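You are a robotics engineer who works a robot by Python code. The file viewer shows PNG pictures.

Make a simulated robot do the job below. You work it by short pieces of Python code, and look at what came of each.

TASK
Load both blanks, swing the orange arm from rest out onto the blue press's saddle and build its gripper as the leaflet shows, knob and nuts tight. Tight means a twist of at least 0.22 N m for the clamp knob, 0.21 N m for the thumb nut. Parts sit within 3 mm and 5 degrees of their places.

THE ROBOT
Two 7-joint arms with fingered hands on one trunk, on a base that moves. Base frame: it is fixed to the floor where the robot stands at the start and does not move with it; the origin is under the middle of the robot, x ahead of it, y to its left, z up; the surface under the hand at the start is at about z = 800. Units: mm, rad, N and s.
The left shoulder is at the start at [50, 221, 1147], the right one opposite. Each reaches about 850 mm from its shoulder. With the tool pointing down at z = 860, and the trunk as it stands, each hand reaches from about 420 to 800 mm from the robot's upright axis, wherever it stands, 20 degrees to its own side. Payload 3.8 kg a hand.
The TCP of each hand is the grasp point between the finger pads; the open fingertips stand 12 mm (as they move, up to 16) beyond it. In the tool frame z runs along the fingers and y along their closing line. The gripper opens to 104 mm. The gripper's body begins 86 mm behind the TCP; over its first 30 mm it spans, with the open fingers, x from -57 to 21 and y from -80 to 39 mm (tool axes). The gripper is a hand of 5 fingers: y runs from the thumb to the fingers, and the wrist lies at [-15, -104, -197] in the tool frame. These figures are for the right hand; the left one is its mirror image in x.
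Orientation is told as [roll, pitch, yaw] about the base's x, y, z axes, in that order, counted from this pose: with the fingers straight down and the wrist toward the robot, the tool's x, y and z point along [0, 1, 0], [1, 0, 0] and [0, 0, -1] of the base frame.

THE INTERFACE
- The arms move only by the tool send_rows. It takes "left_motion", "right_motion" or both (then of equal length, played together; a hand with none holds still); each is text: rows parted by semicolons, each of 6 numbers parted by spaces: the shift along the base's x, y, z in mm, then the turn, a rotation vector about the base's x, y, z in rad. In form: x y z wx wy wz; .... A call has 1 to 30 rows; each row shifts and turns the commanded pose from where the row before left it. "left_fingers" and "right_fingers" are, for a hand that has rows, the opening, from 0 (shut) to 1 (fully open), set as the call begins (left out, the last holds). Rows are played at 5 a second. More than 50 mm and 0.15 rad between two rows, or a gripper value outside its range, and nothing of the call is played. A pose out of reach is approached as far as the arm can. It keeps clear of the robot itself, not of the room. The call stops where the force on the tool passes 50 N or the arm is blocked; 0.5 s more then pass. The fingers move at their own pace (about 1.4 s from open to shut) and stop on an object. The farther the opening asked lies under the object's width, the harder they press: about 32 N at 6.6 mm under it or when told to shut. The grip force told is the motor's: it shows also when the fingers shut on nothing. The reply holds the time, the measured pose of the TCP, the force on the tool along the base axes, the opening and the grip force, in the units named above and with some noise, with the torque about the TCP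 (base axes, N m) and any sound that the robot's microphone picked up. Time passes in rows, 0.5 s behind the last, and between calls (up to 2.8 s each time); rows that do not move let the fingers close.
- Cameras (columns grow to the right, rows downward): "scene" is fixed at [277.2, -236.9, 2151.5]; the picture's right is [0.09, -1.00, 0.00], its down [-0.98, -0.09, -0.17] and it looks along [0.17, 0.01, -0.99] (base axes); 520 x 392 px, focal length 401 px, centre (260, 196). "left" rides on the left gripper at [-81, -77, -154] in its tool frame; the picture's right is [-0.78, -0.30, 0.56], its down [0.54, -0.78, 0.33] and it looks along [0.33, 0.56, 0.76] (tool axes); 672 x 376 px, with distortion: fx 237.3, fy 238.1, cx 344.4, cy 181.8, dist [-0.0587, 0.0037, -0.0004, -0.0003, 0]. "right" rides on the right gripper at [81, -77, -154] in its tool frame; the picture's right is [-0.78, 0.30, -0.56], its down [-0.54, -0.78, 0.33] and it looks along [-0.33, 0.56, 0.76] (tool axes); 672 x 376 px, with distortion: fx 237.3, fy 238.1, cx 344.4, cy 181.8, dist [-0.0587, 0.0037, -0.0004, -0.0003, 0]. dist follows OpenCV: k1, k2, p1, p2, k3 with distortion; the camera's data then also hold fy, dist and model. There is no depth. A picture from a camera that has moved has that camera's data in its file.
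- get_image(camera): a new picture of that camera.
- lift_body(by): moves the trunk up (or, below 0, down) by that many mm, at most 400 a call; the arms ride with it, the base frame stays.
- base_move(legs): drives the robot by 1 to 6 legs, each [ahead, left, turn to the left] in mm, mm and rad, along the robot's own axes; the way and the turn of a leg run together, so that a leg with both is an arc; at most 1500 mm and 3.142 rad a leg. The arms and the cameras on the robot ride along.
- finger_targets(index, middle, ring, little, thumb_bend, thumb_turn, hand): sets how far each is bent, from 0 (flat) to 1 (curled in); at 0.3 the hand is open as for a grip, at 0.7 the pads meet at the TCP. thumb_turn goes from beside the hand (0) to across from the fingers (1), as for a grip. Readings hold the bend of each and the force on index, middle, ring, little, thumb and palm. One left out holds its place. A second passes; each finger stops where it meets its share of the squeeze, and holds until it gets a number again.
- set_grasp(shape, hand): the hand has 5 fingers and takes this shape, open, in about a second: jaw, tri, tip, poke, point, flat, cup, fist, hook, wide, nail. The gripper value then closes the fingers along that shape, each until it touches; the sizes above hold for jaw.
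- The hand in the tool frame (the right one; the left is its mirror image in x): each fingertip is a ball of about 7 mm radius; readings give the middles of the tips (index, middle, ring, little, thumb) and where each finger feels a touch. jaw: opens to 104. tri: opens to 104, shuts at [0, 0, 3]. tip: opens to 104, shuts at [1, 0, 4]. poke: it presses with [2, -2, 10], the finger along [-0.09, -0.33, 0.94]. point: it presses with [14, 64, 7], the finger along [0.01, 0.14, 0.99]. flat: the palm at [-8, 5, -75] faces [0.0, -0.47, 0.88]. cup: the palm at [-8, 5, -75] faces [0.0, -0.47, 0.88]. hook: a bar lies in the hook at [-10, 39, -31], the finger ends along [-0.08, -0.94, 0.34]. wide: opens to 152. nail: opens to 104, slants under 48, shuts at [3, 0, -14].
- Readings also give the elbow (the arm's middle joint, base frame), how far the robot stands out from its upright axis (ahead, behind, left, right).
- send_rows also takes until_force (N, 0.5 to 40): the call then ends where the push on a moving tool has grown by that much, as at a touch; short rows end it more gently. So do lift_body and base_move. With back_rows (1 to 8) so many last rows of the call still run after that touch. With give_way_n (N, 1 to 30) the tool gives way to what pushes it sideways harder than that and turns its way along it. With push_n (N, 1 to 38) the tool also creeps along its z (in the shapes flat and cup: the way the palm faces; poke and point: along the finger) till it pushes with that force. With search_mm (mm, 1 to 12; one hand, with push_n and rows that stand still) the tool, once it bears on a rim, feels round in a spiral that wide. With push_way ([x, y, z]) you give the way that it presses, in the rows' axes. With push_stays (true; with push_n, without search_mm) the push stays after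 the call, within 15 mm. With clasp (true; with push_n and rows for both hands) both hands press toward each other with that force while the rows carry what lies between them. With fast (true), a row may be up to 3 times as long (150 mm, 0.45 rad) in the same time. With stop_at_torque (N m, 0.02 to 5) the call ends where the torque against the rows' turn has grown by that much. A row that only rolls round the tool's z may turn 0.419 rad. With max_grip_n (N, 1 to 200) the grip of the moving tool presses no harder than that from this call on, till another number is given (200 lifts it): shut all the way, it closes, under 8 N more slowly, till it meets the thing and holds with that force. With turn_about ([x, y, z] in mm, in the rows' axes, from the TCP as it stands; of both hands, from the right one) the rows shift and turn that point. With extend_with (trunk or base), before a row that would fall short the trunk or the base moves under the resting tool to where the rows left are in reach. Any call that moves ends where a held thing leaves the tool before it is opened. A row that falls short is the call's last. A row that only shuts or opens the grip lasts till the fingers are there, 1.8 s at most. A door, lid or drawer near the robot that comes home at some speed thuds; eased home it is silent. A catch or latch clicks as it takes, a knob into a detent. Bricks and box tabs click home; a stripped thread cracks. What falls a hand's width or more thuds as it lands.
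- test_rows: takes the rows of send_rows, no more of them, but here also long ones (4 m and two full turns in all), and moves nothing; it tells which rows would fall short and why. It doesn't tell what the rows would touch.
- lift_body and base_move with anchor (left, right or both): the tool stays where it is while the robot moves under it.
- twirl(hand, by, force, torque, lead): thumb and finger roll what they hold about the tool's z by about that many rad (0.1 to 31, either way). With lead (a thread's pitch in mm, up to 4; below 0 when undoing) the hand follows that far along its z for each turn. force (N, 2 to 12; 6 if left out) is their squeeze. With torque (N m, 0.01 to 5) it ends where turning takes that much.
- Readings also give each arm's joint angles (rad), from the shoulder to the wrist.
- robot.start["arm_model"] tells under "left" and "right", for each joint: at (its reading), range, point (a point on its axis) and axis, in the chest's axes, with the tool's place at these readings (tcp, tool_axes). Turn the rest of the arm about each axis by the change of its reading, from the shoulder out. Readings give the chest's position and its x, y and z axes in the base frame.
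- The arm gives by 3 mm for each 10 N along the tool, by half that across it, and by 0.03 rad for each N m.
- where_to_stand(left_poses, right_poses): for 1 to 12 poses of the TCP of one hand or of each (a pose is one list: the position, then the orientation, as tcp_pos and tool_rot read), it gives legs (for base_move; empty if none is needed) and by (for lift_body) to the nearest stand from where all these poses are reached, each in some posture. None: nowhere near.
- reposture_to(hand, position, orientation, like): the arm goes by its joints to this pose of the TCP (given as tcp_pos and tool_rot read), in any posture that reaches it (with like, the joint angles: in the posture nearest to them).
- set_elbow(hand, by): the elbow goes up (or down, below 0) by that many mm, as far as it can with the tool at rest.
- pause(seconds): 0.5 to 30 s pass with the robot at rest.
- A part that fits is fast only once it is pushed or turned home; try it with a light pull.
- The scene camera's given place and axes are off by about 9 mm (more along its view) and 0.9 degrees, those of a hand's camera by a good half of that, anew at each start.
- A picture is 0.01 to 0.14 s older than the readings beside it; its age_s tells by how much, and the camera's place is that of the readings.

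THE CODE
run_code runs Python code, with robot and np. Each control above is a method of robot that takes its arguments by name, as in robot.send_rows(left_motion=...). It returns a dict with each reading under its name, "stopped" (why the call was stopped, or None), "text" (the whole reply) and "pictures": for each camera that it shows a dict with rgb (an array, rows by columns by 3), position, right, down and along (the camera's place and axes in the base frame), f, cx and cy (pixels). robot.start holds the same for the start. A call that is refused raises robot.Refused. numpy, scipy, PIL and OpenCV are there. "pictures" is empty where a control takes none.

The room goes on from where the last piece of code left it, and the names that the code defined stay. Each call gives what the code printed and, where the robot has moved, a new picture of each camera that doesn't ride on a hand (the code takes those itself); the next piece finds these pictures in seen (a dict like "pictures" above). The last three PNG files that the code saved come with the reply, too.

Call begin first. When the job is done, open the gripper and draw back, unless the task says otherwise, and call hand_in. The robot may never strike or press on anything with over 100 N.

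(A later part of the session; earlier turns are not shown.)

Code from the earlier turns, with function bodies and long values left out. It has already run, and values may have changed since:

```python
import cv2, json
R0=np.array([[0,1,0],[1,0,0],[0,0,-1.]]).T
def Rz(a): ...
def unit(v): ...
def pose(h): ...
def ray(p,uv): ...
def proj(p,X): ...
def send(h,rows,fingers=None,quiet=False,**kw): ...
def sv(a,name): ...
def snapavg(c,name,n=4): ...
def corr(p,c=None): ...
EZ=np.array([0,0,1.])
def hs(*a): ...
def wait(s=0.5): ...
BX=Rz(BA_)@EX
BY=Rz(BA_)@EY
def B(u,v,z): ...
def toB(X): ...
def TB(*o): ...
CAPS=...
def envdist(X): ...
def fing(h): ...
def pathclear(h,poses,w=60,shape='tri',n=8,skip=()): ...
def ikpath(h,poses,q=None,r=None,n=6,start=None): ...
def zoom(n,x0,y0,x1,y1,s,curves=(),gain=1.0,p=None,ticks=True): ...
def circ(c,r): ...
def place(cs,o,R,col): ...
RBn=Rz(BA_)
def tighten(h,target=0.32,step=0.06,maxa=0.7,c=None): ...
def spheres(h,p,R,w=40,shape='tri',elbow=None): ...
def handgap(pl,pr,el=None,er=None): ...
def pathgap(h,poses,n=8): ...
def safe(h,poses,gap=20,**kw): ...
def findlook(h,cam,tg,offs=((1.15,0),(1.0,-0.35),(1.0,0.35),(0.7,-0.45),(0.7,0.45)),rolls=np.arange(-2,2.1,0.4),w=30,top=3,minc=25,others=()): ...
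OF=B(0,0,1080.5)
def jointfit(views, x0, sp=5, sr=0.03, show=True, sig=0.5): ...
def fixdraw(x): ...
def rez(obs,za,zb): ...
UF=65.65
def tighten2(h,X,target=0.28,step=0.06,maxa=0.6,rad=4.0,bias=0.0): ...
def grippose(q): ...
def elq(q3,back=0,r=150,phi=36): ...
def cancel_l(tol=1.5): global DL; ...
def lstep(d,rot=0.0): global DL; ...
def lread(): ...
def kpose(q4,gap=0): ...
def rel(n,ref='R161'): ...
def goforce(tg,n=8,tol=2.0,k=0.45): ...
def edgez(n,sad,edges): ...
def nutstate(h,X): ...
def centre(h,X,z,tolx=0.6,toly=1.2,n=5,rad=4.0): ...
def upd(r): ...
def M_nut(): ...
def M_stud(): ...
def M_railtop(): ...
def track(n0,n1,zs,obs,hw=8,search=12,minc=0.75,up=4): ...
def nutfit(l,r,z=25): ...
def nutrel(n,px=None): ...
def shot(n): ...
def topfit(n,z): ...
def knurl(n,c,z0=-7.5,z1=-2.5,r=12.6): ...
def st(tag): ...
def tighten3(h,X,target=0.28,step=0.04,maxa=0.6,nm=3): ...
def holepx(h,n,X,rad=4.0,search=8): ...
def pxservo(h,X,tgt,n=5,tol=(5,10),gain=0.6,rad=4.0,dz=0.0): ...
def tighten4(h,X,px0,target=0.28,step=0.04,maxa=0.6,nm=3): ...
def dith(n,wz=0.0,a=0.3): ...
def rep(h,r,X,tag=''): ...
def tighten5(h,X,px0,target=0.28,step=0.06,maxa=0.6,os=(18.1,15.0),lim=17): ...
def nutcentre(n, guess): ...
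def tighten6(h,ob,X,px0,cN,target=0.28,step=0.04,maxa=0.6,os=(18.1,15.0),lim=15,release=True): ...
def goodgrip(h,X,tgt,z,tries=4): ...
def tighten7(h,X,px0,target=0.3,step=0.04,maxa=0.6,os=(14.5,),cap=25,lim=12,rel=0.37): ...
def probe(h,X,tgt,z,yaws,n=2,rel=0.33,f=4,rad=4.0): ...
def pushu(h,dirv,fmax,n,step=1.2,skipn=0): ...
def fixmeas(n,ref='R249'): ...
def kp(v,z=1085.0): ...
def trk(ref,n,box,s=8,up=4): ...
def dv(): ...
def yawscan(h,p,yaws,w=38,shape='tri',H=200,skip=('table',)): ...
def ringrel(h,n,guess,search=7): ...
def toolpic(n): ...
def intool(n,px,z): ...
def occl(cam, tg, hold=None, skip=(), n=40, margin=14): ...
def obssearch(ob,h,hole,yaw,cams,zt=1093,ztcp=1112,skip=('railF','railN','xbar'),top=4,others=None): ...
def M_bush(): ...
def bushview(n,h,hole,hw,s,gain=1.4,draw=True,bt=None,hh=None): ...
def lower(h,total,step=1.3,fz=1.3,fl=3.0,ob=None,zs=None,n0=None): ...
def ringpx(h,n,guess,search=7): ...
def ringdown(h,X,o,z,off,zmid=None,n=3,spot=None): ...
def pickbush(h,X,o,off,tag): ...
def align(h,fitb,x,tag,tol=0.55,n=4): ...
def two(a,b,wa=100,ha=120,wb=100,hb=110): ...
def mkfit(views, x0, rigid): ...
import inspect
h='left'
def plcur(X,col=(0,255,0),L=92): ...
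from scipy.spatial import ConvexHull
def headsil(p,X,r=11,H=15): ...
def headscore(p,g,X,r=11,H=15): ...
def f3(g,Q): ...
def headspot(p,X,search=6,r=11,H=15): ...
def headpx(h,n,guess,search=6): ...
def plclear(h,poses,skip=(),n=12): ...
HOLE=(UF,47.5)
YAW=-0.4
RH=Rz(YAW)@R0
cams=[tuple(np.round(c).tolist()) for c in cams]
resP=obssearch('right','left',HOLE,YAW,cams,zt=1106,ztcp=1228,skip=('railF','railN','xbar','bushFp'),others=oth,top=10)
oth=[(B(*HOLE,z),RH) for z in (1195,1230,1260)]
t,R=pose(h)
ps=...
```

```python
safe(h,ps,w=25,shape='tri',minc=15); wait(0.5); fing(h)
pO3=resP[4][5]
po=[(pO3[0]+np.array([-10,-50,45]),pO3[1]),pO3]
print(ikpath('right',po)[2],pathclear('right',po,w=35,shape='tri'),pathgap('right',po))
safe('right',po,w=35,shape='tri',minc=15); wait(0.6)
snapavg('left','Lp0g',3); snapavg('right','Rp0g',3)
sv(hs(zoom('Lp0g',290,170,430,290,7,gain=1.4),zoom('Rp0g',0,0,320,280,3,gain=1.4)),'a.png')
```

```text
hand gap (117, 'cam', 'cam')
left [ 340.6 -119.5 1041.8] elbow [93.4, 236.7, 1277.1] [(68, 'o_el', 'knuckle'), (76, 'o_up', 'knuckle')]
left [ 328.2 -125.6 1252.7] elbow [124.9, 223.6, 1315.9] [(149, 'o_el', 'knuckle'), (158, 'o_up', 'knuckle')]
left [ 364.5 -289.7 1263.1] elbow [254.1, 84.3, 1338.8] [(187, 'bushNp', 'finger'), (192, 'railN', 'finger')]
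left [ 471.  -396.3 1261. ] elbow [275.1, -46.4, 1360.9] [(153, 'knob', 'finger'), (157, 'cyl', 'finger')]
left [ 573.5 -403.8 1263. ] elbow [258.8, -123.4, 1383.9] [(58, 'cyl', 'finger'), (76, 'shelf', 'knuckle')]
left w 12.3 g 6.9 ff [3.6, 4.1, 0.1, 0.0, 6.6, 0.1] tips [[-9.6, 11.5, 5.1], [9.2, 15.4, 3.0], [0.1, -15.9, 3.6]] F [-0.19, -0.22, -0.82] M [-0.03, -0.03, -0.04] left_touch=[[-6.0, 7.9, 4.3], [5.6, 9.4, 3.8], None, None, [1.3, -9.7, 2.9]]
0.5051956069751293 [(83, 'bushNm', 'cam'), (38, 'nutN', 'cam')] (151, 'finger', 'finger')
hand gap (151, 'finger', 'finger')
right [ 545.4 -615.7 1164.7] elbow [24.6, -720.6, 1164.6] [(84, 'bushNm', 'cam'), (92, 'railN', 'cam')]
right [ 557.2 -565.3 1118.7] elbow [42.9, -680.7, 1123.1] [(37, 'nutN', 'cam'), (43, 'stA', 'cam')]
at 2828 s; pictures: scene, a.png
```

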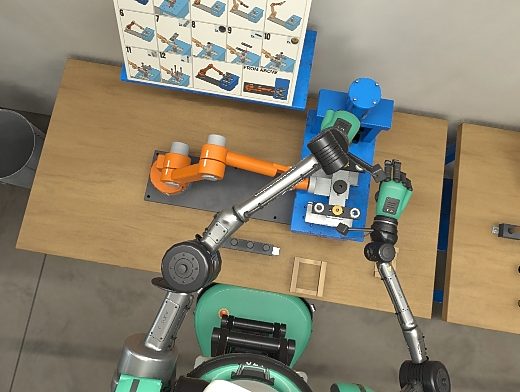

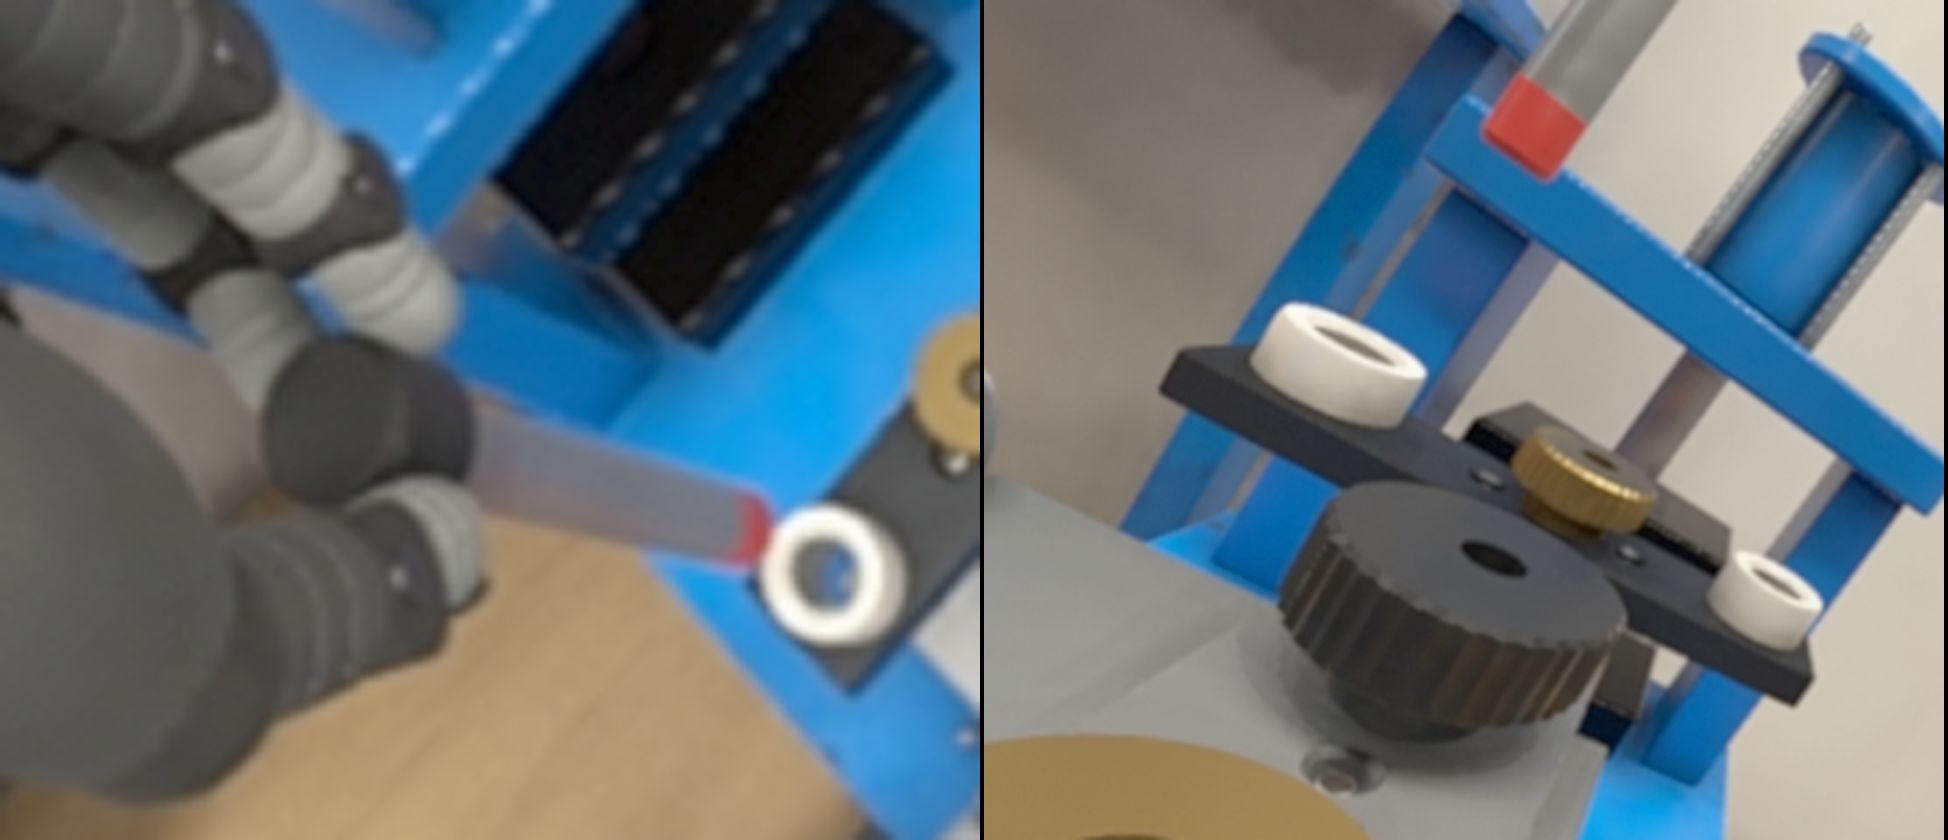

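```python
AA=np.linspace(0,2*np.pi,48,endpoint=False); CC=np.c_[np.cos(AA),np.sin(AA),0*AA]
def hullpx(p,*rings):
    Q=proj(p,np.vstack([X+CC*r for X,r in rings])); return Q[ConvexHull(Q).vertices]
def fitmask(p,chan,pos,neg,excl=(),search=6,up=6,margin=2.5,blur=0.7):
    lo=np.floor(pos.min(0)-margin-1).astype(int); hi=np.ceil(pos.max(0)+margin+1).astype(int); W,H=(hi-lo+1)*up
    def ras(Q):
        m=np.zeros((H,W),np.uint8); cv2.fillPoly(m,[np.round(((Q-lo+0.5)*up-0.5)*16).astype(np.int32)],1,shift=4); return m
    m0=ras(pos); T=m0.astype(np.float32)
    for q,val in neg: T[ras(q)>0]=val
    k=int(margin*up)*2+1; M=cv2.dilate(m0,cv2.getStructuringElement(cv2.MORPH_ELLIPSE,(k,k)))
    for q in excl: M[cv2.dilate(ras(q),cv2.getStructuringElement(cv2.MORPH_ELLIPSE,(2*up+1,2*up+1)))>0]=0
    T=cv2.GaussianBlur(T,(0,0),blur*up); pad=search+4
    g=cv2.copyMakeBorder(chan.astype(np.float32),60,60,60,60,cv2.BORDER_REPLICATE)[lo[1]+60-pad:hi[1]+61+pad,lo[0]+60-pad:hi[0]+61+pad]
    I=cv2.resize(g,None,fx=up,fy=up,interpolation=cv2.INTER_CUBIC)[4*up:-4*up,4*up:-4*up]
    m=np.nan_to_num(cv2.matchTemplate(I,T,cv2.TM_CCOEFF_NORMED,mask=M.astype(np.float32)),nan=-1,posinf=-1,neginf=-1); _,mx,_,loc=cv2.minMaxLoc(m)
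    return mx,(np.array(loc)-search*up)/up
RT,HT,RBORE=7.0,12.0,7.7
def tipmodel(p,T,ax=EZ): return hullpx(p,(T,RT-0.8),(T+ax*0.8,RT),(T+ax*HT,RT)),hullpx(p,(T+ax*HT,RT),(T+ax*40,RT))
def bushmodel(p,Xb): return hullpx(p,(Xb,11.8),(Xb-EZ*0.7,12.5),(Xb-EZ*14,12.5)),hullpx(p,(Xb,RBORE))
def tipfit(h,tag,hole,Tg=None,snap=True,show=True,st=8,sb=8):
    ob='right' if h=='left' else 'left'; Xb=B(hole[0],hole[1],1102.5); rays=[]; ims=[]; sc=[]
    t,R=pose(h); Tg=t+R@TT[h] if Tg is None else Tg
    for c in (h,ob):
        n=c[0].upper()+tag
        if snap: snapavg(c,n,4)
        p=corr(n); rgb=p['rgb'].astype(np.float32); red=np.clip(rgb[...,0]-np.maximum(rgb[...,1],rgb[...,2])-np.abs(rgb[...,1]-rgb[...,2]),0,None); wh=rgb.min(2)
        a,b=tipmodel(p,Tg); s1,d1=fitmask(p,red,a,[(b,0)],search=st if c==h else 2*st)
        a2,b2=bushmodel(p,Xb); s2,d2=fitmask(p,wh,a2,[(b2,0.15)],excl=[a+d1,b+d1],search=sb if c==h else 2*sb)
        pb=proj(p,Xb)+d2; pt=proj(p,Tg)+d1; db=unit(ray(p,pb)); c0=p['position']; Xc=c0+db*((Xb-c0)@db)
        rays.append((c0+Xb-Xc,unit(ray(p,pt)),1/np.linalg.norm(Xb-c0))); sc+=[round(s1,2),round(s2,2)]
        cen=((pb+pt)/2).astype(int); hw=28 if c==h else 56; s=14 if c==h else 7; x0,y0=max(cen[0]-hw,0),max(cen[1]-hw,0)
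        im=zoom(n,x0,y0,x0+2*hw,y0+2*hw,s,gain=1.15,ticks=False).copy()
        for q,d,col in((a,d1,(255,255,0)),(a2,d2,(0,255,0)),(b2,d2,(0,255,0))): cv2.polylines(im,[np.round((q+d-[x0,y0]+0.5)*s-0.5).astype(np.int32)],True,col,1)
        ims.append(im)
    A=sum(w**2*(np.eye(3)-np.outer(d,d)) for o,d,w in rays); T=np.linalg.solve(A,sum(w**2*(np.eye(3)-np.outer(d,d))@o for o,d,w in rays))
    miss=[np.linalg.norm(np.cross(T-o,d)) for o,d,w in rays]; x=RBn.T@(T-Xb)
    print('tip offset',x,'miss',np.round(miss,2),'scores',sc,'tcp',toB(t))
    if show: sv(hs(*ims),'a.png')
    return x
TT={'left':np.array([0,0,118.]),'right':np.array([0,0,118.])}
x=tipfit(h,'p0g',(UF,49),snap=False)
```

```text
Traceback (most recent call last):
  File "code393", line 42, in <module>
    x=tipfit(h,'p0g',(UF,49),snap=False)
  File "code393", line 30, in tipfit
    pb=proj(p,Xb)+d2; pt=proj(p,Tg)+d1; db=unit(ray(p,pb)); c0=p['position']; Xc=c0+db*((Xb-c0)@db)
                                                                                        ~~~~~~~^~~
ValueError: matmul: Input operand 1 has a mismatch in its core dimension 0, with gufunc signature (n?,k),(k,m?)->(n?,m?) (size 2 is different from 3)
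at 2828 s; pictures: none, as the robot has not moved
```

```python
def rdir(p,px):
    r_=ray(p,px); return unit(np.array(r_[1]))
src=inspect.getsource(tipfit).replace('unit(ray(p,pb))','rdir(p,pb)').replace('unit(ray(p,pt))','rdir(p,pt)')
TIPSRC=src; exec(src)
x=tipfit(h,'p0g',(UF,49),snap=False)
```

```text
tip offset [ 1.22 -3.34 43.49] miss [1.04 0.31] scores [0.79, 0.9, 0.88, 0.62] tcp [  65.62   48.23 1260.9 ]
at 2828 s; pictures: a.png
```

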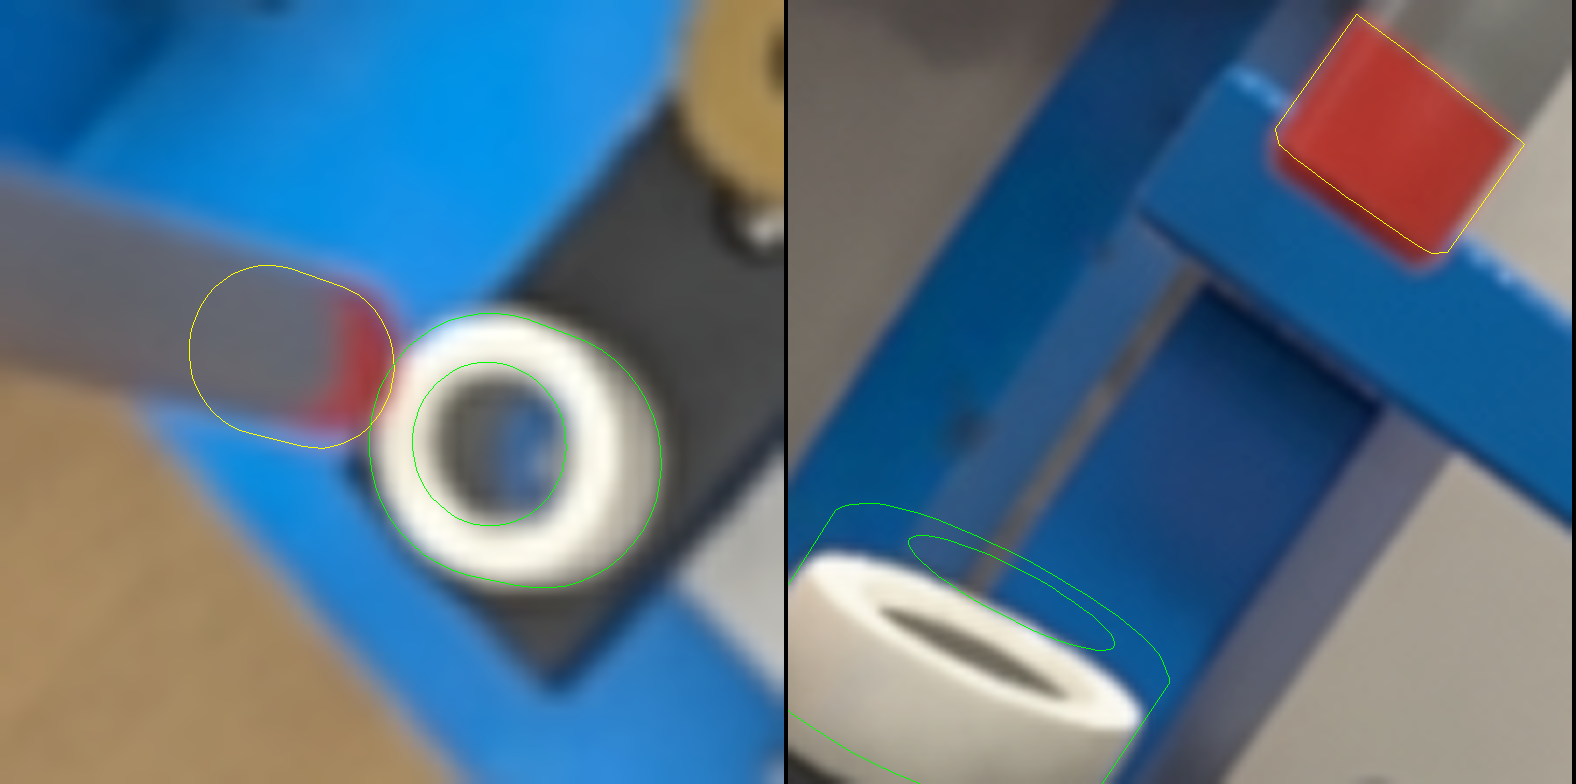

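```python
def chans(n):
    p=corr(n); rgb=p['rgb'].astype(np.float32); return p,np.clip(rgb[...,0]-np.maximum(rgb[...,1],rgb[...,2])-np.abs(rgb[...,1]-rgb[...,2]),0,None),rgb.min(2)
p,red,wh=chans('Rp0g'); Xb=B(UF,49,1102.5); res=[]
for ro in (11.5,12,12.5,13):
  for H in (9,10,11,12,13,14):
    for rb in (6.6,7,7.4,7.8):
        a=hullpx(p,(Xb,ro-0.6),(Xb-EZ*0.6,ro),(Xb-EZ*H,ro)); s,d=fitmask(p,wh,a,[(hullpx(p,(Xb,rb)),0.3)],search=22,up=3); res.append((round(s,3),ro,H,rb,d))
res.sort(key=lambda a:-a[0]); print(*res[:6],sep='\n')
Tg=Xb+RBn@np.array([1.2,-3.3,42]); res=[]
for RT in (6,6.5,6.75,7,7.5):
  for HT in (10,11,12,13,14):
    a,b=tipmodel(p,Tg); s,d=fitmask(p,red,a,[(b,0)],search=22,up=3); res.append((round(s,3),RT,HT,d))
res.sort(key=lambda a:-a[0]); print(*res[:6],sep='\n')
```

```text
(0.676, 13, 11, 6.6, array([-2.67,  0.  ]))
(0.666, 12.5, 12, 6.6, array([-2.33, -0.33]))
(0.663, 12.5, 11, 6.6, array([-2.67,  0.  ]))
(0.66, 13, 11, 7, array([-2.67,  0.  ]))
(0.659, 13, 12, 6.6, array([-2.33, -0.33]))
(0.65, 12.5, 12, 7, array([-2.33, -0.33]))
(0.972, 6.5, 13, array([ 3., -8.]))
(0.968, 6.5, 14, array([ 2.67, -7.33]))
(0.967, 6.75, 14, array([ 2.67, -7.33]))
(0.965, 6.75, 13, array([ 3., -8.]))
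(0.949, 7, 14, array([ 2.67, -7.33]))
(0.939, 7, 13, array([ 3.33, -8.  ]))
at 2828 s; pictures: none, as the robot has not moved
```

```python
RT,HT=6.55,13.0
cur=place([circ((0,0,0),12.5),circ((0,0,0),7),circ((0,0,-14),12.5)],Xb,RBn,(0,255,0))+place(M_railtop(),OF+RBn@np.array([UF,1.5,0]),RBn,(255,0,0))
sv(zoom('Rp0g',40,70,300,240,7,cur,gain=1.2),'a.png')
```

```text
at 2828 s; pictures: a.png
```

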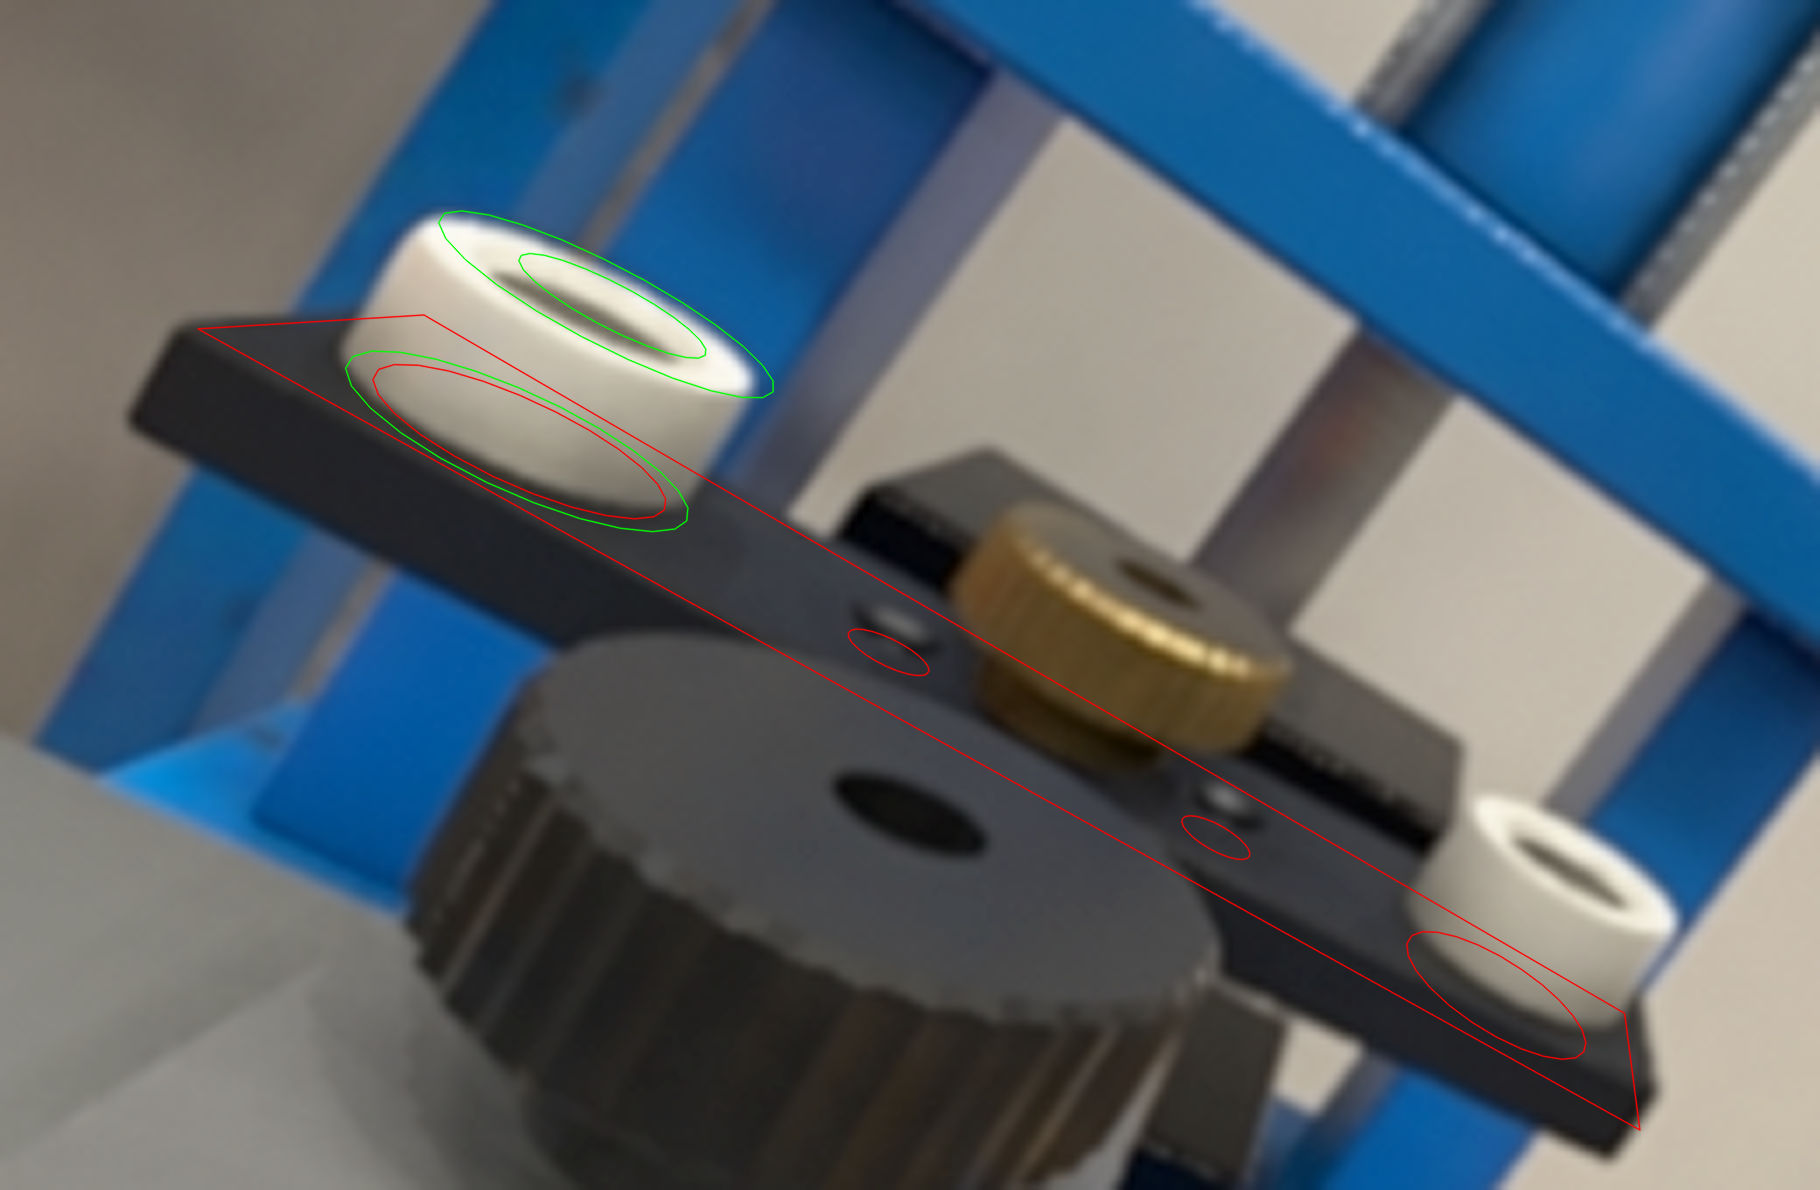

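```python
def chans(n):
    p=corr(n); rgb=p['rgb'].astype(np.float32); w=rgb.min(2); return p,np.clip(rgb[...,0]-np.maximum(rgb[...,1],rgb[...,2])-np.abs(rgb[...,1]-rgb[...,2]),0,None),np.clip((w-60)/80,0,1)
p,red,wh=chans('Rp0g'); Xb=B(UF,49,1101.5); res=[]
for ro in (12,12.5,13):
  for H in (10,11,12,13,14):
    for rb in (6.2,6.6,7,7.4):
        a=hullpx(p,(Xb,ro-0.6),(Xb-EZ*0.6,ro),(Xb-EZ*H,ro)); s,d=fitmask(p,wh,a,[(hullpx(p,(Xb,rb)),0.55)],search=22,up=3); res.append((round(s,3),ro,H,rb,d))
res.sort(key=lambda a:-a[0]); print(*res[:6],sep='\n')
def bushmodel(p,Xb): return hullpx(p,(Xb,11.9),(Xb-EZ*0.6,12.5),(Xb-EZ*12,12.5)),hullpx(p,(Xb,7.0))
TIPSRC=TIPSRC.replace("p=corr(n); rgb=p['rgb'].astype(np.float32); red=np.clip(rgb[...,0]-np.maximum(rgb[...,1],rgb[...,2])-np.abs(rgb[...,1]-rgb[...,2]),0,None); wh=rgb.min(2)","p,red,wh=chans(n)").replace("[(b2,0.15)]","[(b2,0.5)]").replace('1102.5','1101.5')
exec(TIPSRC); TT={'left':np.array([0,0,113.]),'right':np.array([0,0,113.])}
x=tipfit(h,'p0g',(UF,49),snap=False)
```

```text
(0.848, 12.5, 11, 6.2, array([-2.  , -1.67]))
(0.845, 12.5, 11, 6.6, array([-2.  , -1.67]))
(0.842, 12.5, 11, 7, array([-2.  , -1.67]))
(0.836, 12.5, 11, 7.4, array([-1.67, -1.67]))
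(0.83, 12.5, 12, 6.2, array([-1.33, -2.  ]))
(0.829, 13, 11, 6.2, array([-1.67, -1.33]))
tip offset [-0.57 -3.75 47.22] miss [0.55 0.16] scores [0.82, 0.91, 0.97, 0.83] tcp [  65.62   48.23 1260.9 ]
at 2828 s; pictures: a.png
```

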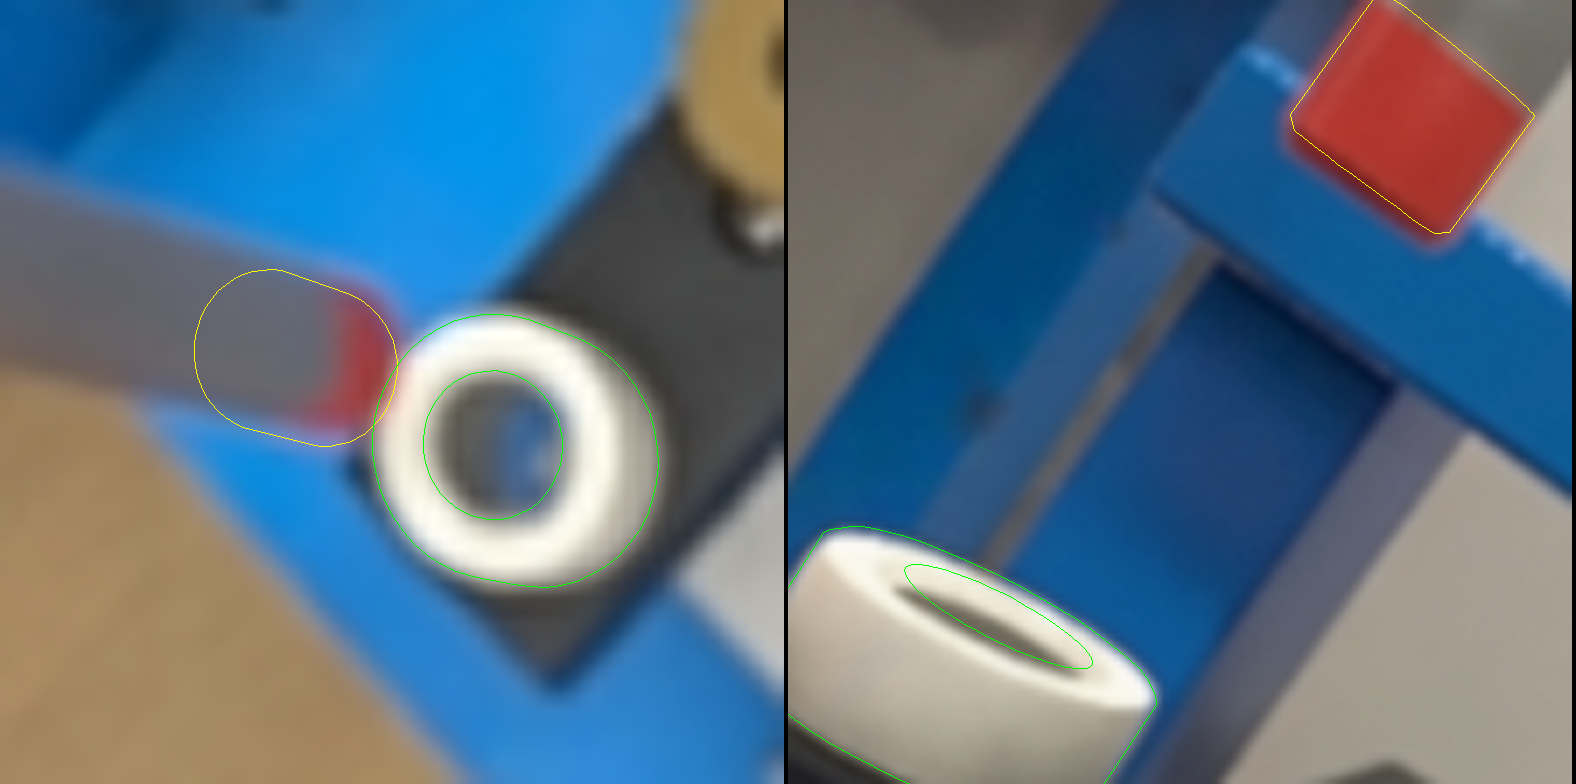

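```python
def chans(n):
    p=corr(n); rgb=p['rgb'].astype(np.float32); w=rgb.min(2); return p,np.clip((rgb[...,0]-np.maximum(rgb[...,1],rgb[...,2])-np.abs(rgb[...,1]-rgb[...,2]))/60,0,1),np.clip((w-60)/80,0,1)
HB=(UF,49)
x=tipfit(h,'p0h',HB,show=False)
def tipmove(h,x,z,g=1.0):
    d=-(BX*x[0]+BY*x[1])*g+EZ*(z-x[2]); k=max(1,int(np.ceil(np.abs(d).max()/4)))
    r=send(h,[np.r_[d/k,0,0,0]]*k,quiet=True); wait(0.7)
tipmove(h,x,20); x=tipfit(h,'p0h',HB,show=False)
tipmove(h,x,7,0.8); x=tipfit(h,'p0h',HB)
```

```text
tip offset [-0.59 -3.81 47.28] miss [0.59 0.18] scores [0.83, 0.91, 0.9, 0.82] tcp [  65.62   48.23 1260.9 ]
tip offset [ 0.58 -0.27 20.06] miss [0.06 0.02] scores [0.93, 0.92, 0.97, 0.77] tcp [  65.88   52.25 1235.3 ]
tip offset [-0.48  1.01  7.5 ] miss [0.34 0.13] scores [0.96, 0.93, 0.96, 0.81] tcp [  65.36   52.52 1223.2 ]
at 2832 s; pictures: scene, a.png
```

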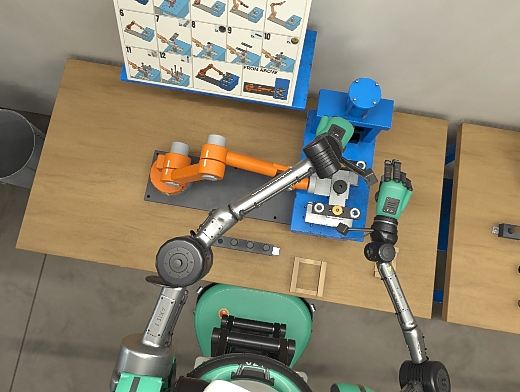

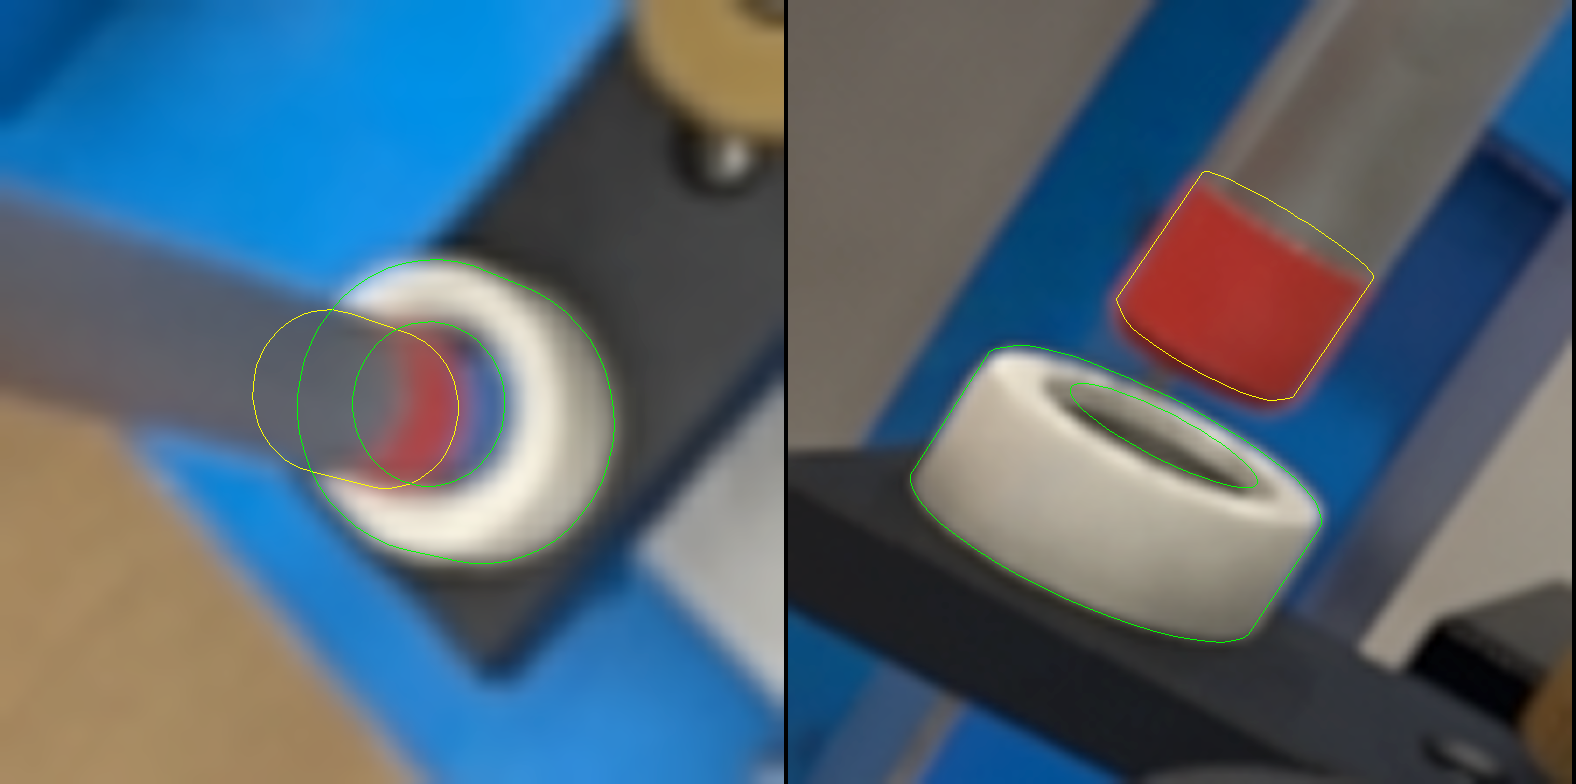

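```python
tipmove(h,x,3.5,0.8); x=tipfit(h,'p0h',HB,show=False)
if np.abs(x[:2]).max()>0.6: tipmove(h,x,3.0,0.7); x=tipfit(h,'p0h',HB,show=False)
ok,d=lower(h,x[2]+7,step=1.75,fz=0.9,fl=1.5)
x=tipfit(h,'p0i',HB)
```

```text
tip offset [-0.71 -0.62  3.23] miss [0.24 0.09] scores [0.96, 0.95, 0.95, 0.81] tcp [  65.55   51.03 1218.4 ]
tip offset [-0.31  0.03  3.06] miss [0.16 0.06] scores [0.97, 0.97, 0.95, 0.82] tcp [  66.22   51.67 1217.2 ]
down 1.8 [  66.35   51.18 1217.5 ] F [-0.15 -0.14 -0.89] w 13.6
down 3.5 [  64.53   51.47 1213.  ] F [-0.28  0.11 -0.33] w 13.6
down 5.2 [  67.27   52.44 1211.9 ] F [-0.16  0.11 -0.56] w 13.6
down 7.0 [  65.79   52.15 1211.1 ] F [-0.17  0.13 -0.5 ] w 13.6
down 8.8 [  64.66   50.88 1209.2 ] F [-0.23  0.05 -0.36] w 13.6
down 10.1 [  66.3    51.88 1206.  ] F [-0.16  0.11 -0.88] w 13.6
tip offset [-1.17 -0.58 -2.39] miss [0.04 0.01] scores [0.98, 0.96, 0.61, 0.85] tcp [  66.3    51.88 1206.  ]
at 2841 s; pictures: scene, a.png
```

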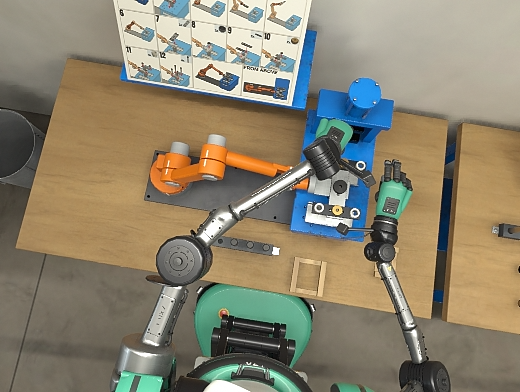

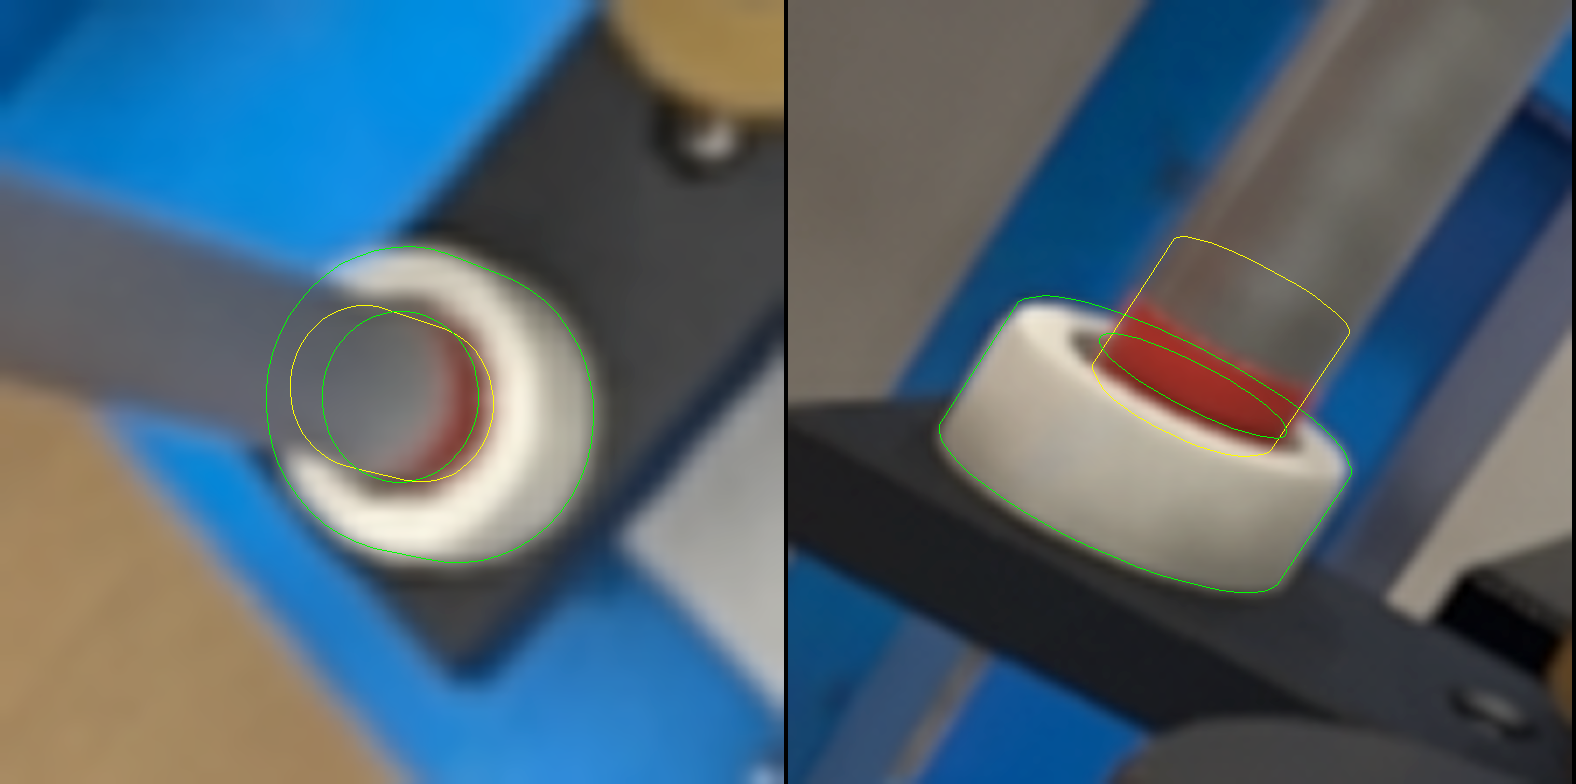

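```python
def bushtool(h,hole,tag='tmp'):
    snapavg(h,tag,3); p,red,wh=chans(tag); Xb=B(hole[0],hole[1],1101.5); t,R=pose(h)
    a2,b2=bushmodel(p,Xb); ex=[hullpx(p,(Xb,7),(t+R@np.r_[HO[h],12],7)),hullpx(p,(t+R@np.r_[HO[h],-3],11.5),(t+R@np.r_[HO[h],12],11.5))]
    s,d=fitmask(p,wh,a2,[(b2,0.5)],excl=ex,search=6); px=proj(p,Xb)+d
    o=intool(tag,px,t[2]-Xb[2]); return s,o
def feed(h,hole,zend,step=8,vis=True):
    while True:
        t,R=pose(h); rem=t[2]-zend
        if rem<1.0: return True
        s_=min(step,rem); s,o=bushtool(h,hole) if vis else (0,None); e=np.zeros(3)
        if vis and s>0.8: e=R@np.r_[o[:2]-HO[h],0]; e[2]=0; e*=min(1,1.6*s_/max(t[2]-1120,s_))*0.8
        k=max(1,int(round(s_/4))); r=send(h,[np.r_[(e-EZ*s_)/k,0,0,0]]*k,quiet=True,until_force=2.8); st=r['stopped']; r=wait(0.6); F_=RBn.T@r[h+'_mean force']
        print('score %.2f'%s,'bush in tool',o,'->',toB(pose(h)[0]),'F',F_,'w',r[h+'_width'],st or '')
        if st or F_[2]>0.9 or np.linalg.norm(F_[:2])>1.5: return False
HO={'left':np.array([0.5,0.7]),'right':np.array([-0.5,0.7])}
X,o=headpx(h,'tmp',pose(h)[0]+EZ*3,3); HO[h]=o[:2]
ok=feed(h,HB,1140)
snapavg('left','Lp0j',3); snapavg('right','Rp0j',3)
sv(hs(zoom('Lp0j',290,170,430,290,7,gain=1.3),zoom('Rp0j',0,0,320,280,3,gain=1.3)),'a.png')
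```

```text
tmp score 51 head [  67.33   51.16 1209.  ] in tool [ 0.83  0.9  -3.  ] t [  66.3    51.88 1206.  ]
score 0.98 bush in tool [ -0.93  -1.31 104.5 ] -> [  65.97   52.46 1199.7 ] F [-0.17 -0.37 -0.74] w 13.2 
score 0.98 bush in tool [-0.72 -1.08 98.2 ] -> [  65.54   51.33 1191.2 ] F [0.4  0.15 0.  ] w 12.4 
score 0.98 bush in tool [-1.08 -1.34 89.7 ] -> [  65.55   51.13 1183.3 ] F [ 0.28 -0.58 -0.73] w 12.1 
score 0.97 bush in tool [-0.49 -0.88 81.8 ] -> [  64.02   51.54 1176.2 ] F [ 0.47  0.09 -0.57] w 12.1 
score 0.97 bush in tool [-0.27 -0.23 74.7 ] -> [  64.72   51.58 1168.2 ] F [ 0.29  0.09 -0.54] w 12.1 
score 0.97 bush in tool [-0.27 -0.52 66.7 ] -> [  63.61   51.71 1159.7 ] F [ 0.6   0.08 -0.93] w 12.2 
score 0.96 bush in tool [-0.32 -0.14 58.2 ] -> [  64.51   51.67 1151.2 ] F [ 0.56 -0.15 -0.54] w 12.2 
score 0.94 bush in tool [-0.35 -0.44 49.7 ] -> [  62.25   51.03 1144.5 ] F [ 0.88  0.14 -0.3 ] w 12.9 
score 0.92 bush in tool [ 1.09  0.93 43.  ] -> [  62.89   51.97 1140.3 ] F [ 0.79  0.24 -0.18] w 13.0
at 2854 s; pictures: scene, a.png
```

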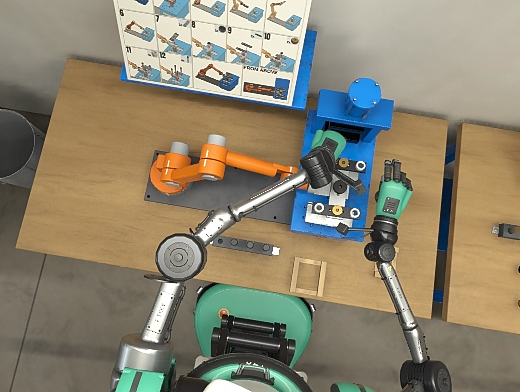

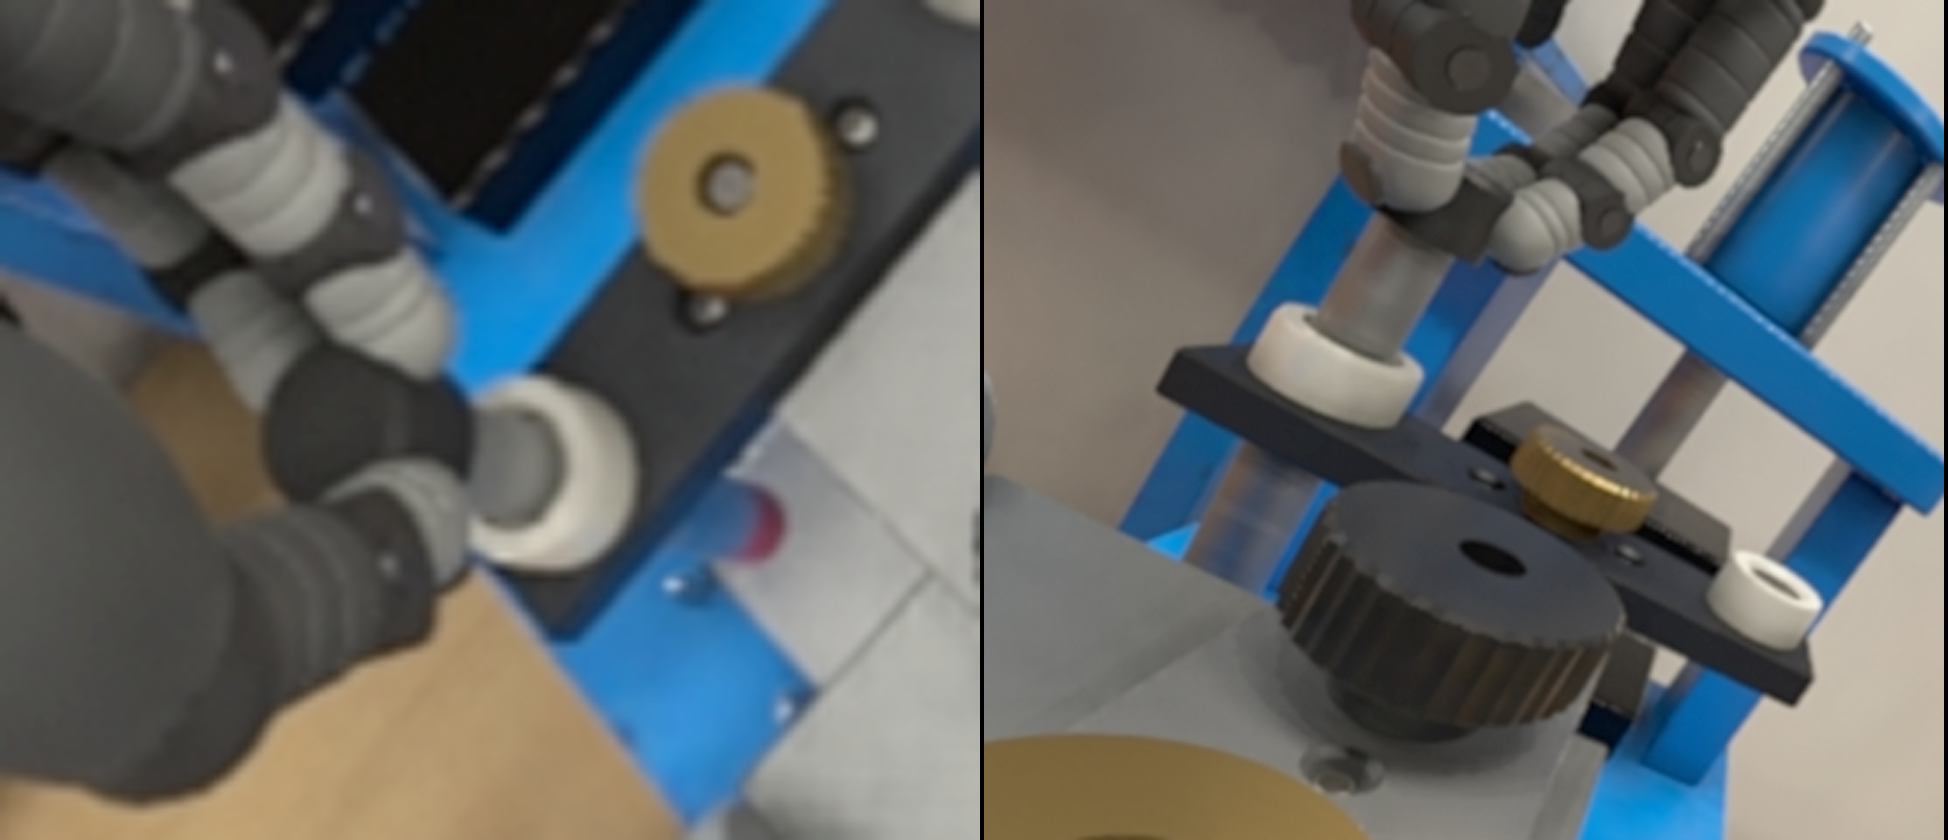

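```python
def feedF(h,zend,step=4,fz=0.9,g=1.3):
    r=wait(0.6); F_=np.array(r[h+'_mean force'])
    while True:
        t,R=pose(h); rem=t[2]-zend
        if rem<0.7: return True
        s_=min(step,rem); e=np.r_[F_[:2],0]; e=np.clip(e*g,-1.2,1.2) if np.linalg.norm(e)>0.45 else 0*e
        send(h,[np.r_[e-EZ*s_,0,0,0]],quiet=True); r=wait(0.6); F_=np.array(r[h+'_mean force'])
        print(toB(pose(h)[0]),'F',RBn.T@F_,'w',r[h+'_width'])
        if F_[2]>fz or np.linalg.norm(F_[:2])>2: return False
ok=feedF(h,1121) and feedF(h,1115,step=1.5)
snapavg('left','Lp0j',3); snapavg('right','Rp0j',3)
sv(hs(zoom('Lp0j',290,170,430,290,7,gain=1.3),zoom('Rp0j',40,40,200,180,6,gain=1.3)),'a.png')
```

```text
[  63.63   51.31 1137.2 ] F [-0.18  0.03 -0.52] w 13.0
[  64.72   51.48 1132.3 ] F [ 0.28 -0.06 -0.58] w 12.6
[  65.35   51.02 1128.5 ] F [ 0.6   0.07 -0.61] w 12.6
[  63.51   50.1  1124.8 ] F [ 0.3  -0.24 -0.44] w 12.6
[  64.75   50.98 1120.  ] F [ 0.24 -0.09 -0.59] w 12.6
[  65.16   50.91 1117.5 ] F [-0.17 -0.31 -0.53] w 12.5
[  64.37   50.66 1117.  ] F [-0.64 -0.45 -0.49] w 12.8
[  64.51   50.07 1115.2 ] F [-0.42  0.01  2.29] w 12.8
at 2865 s; pictures: scene, a.png
```

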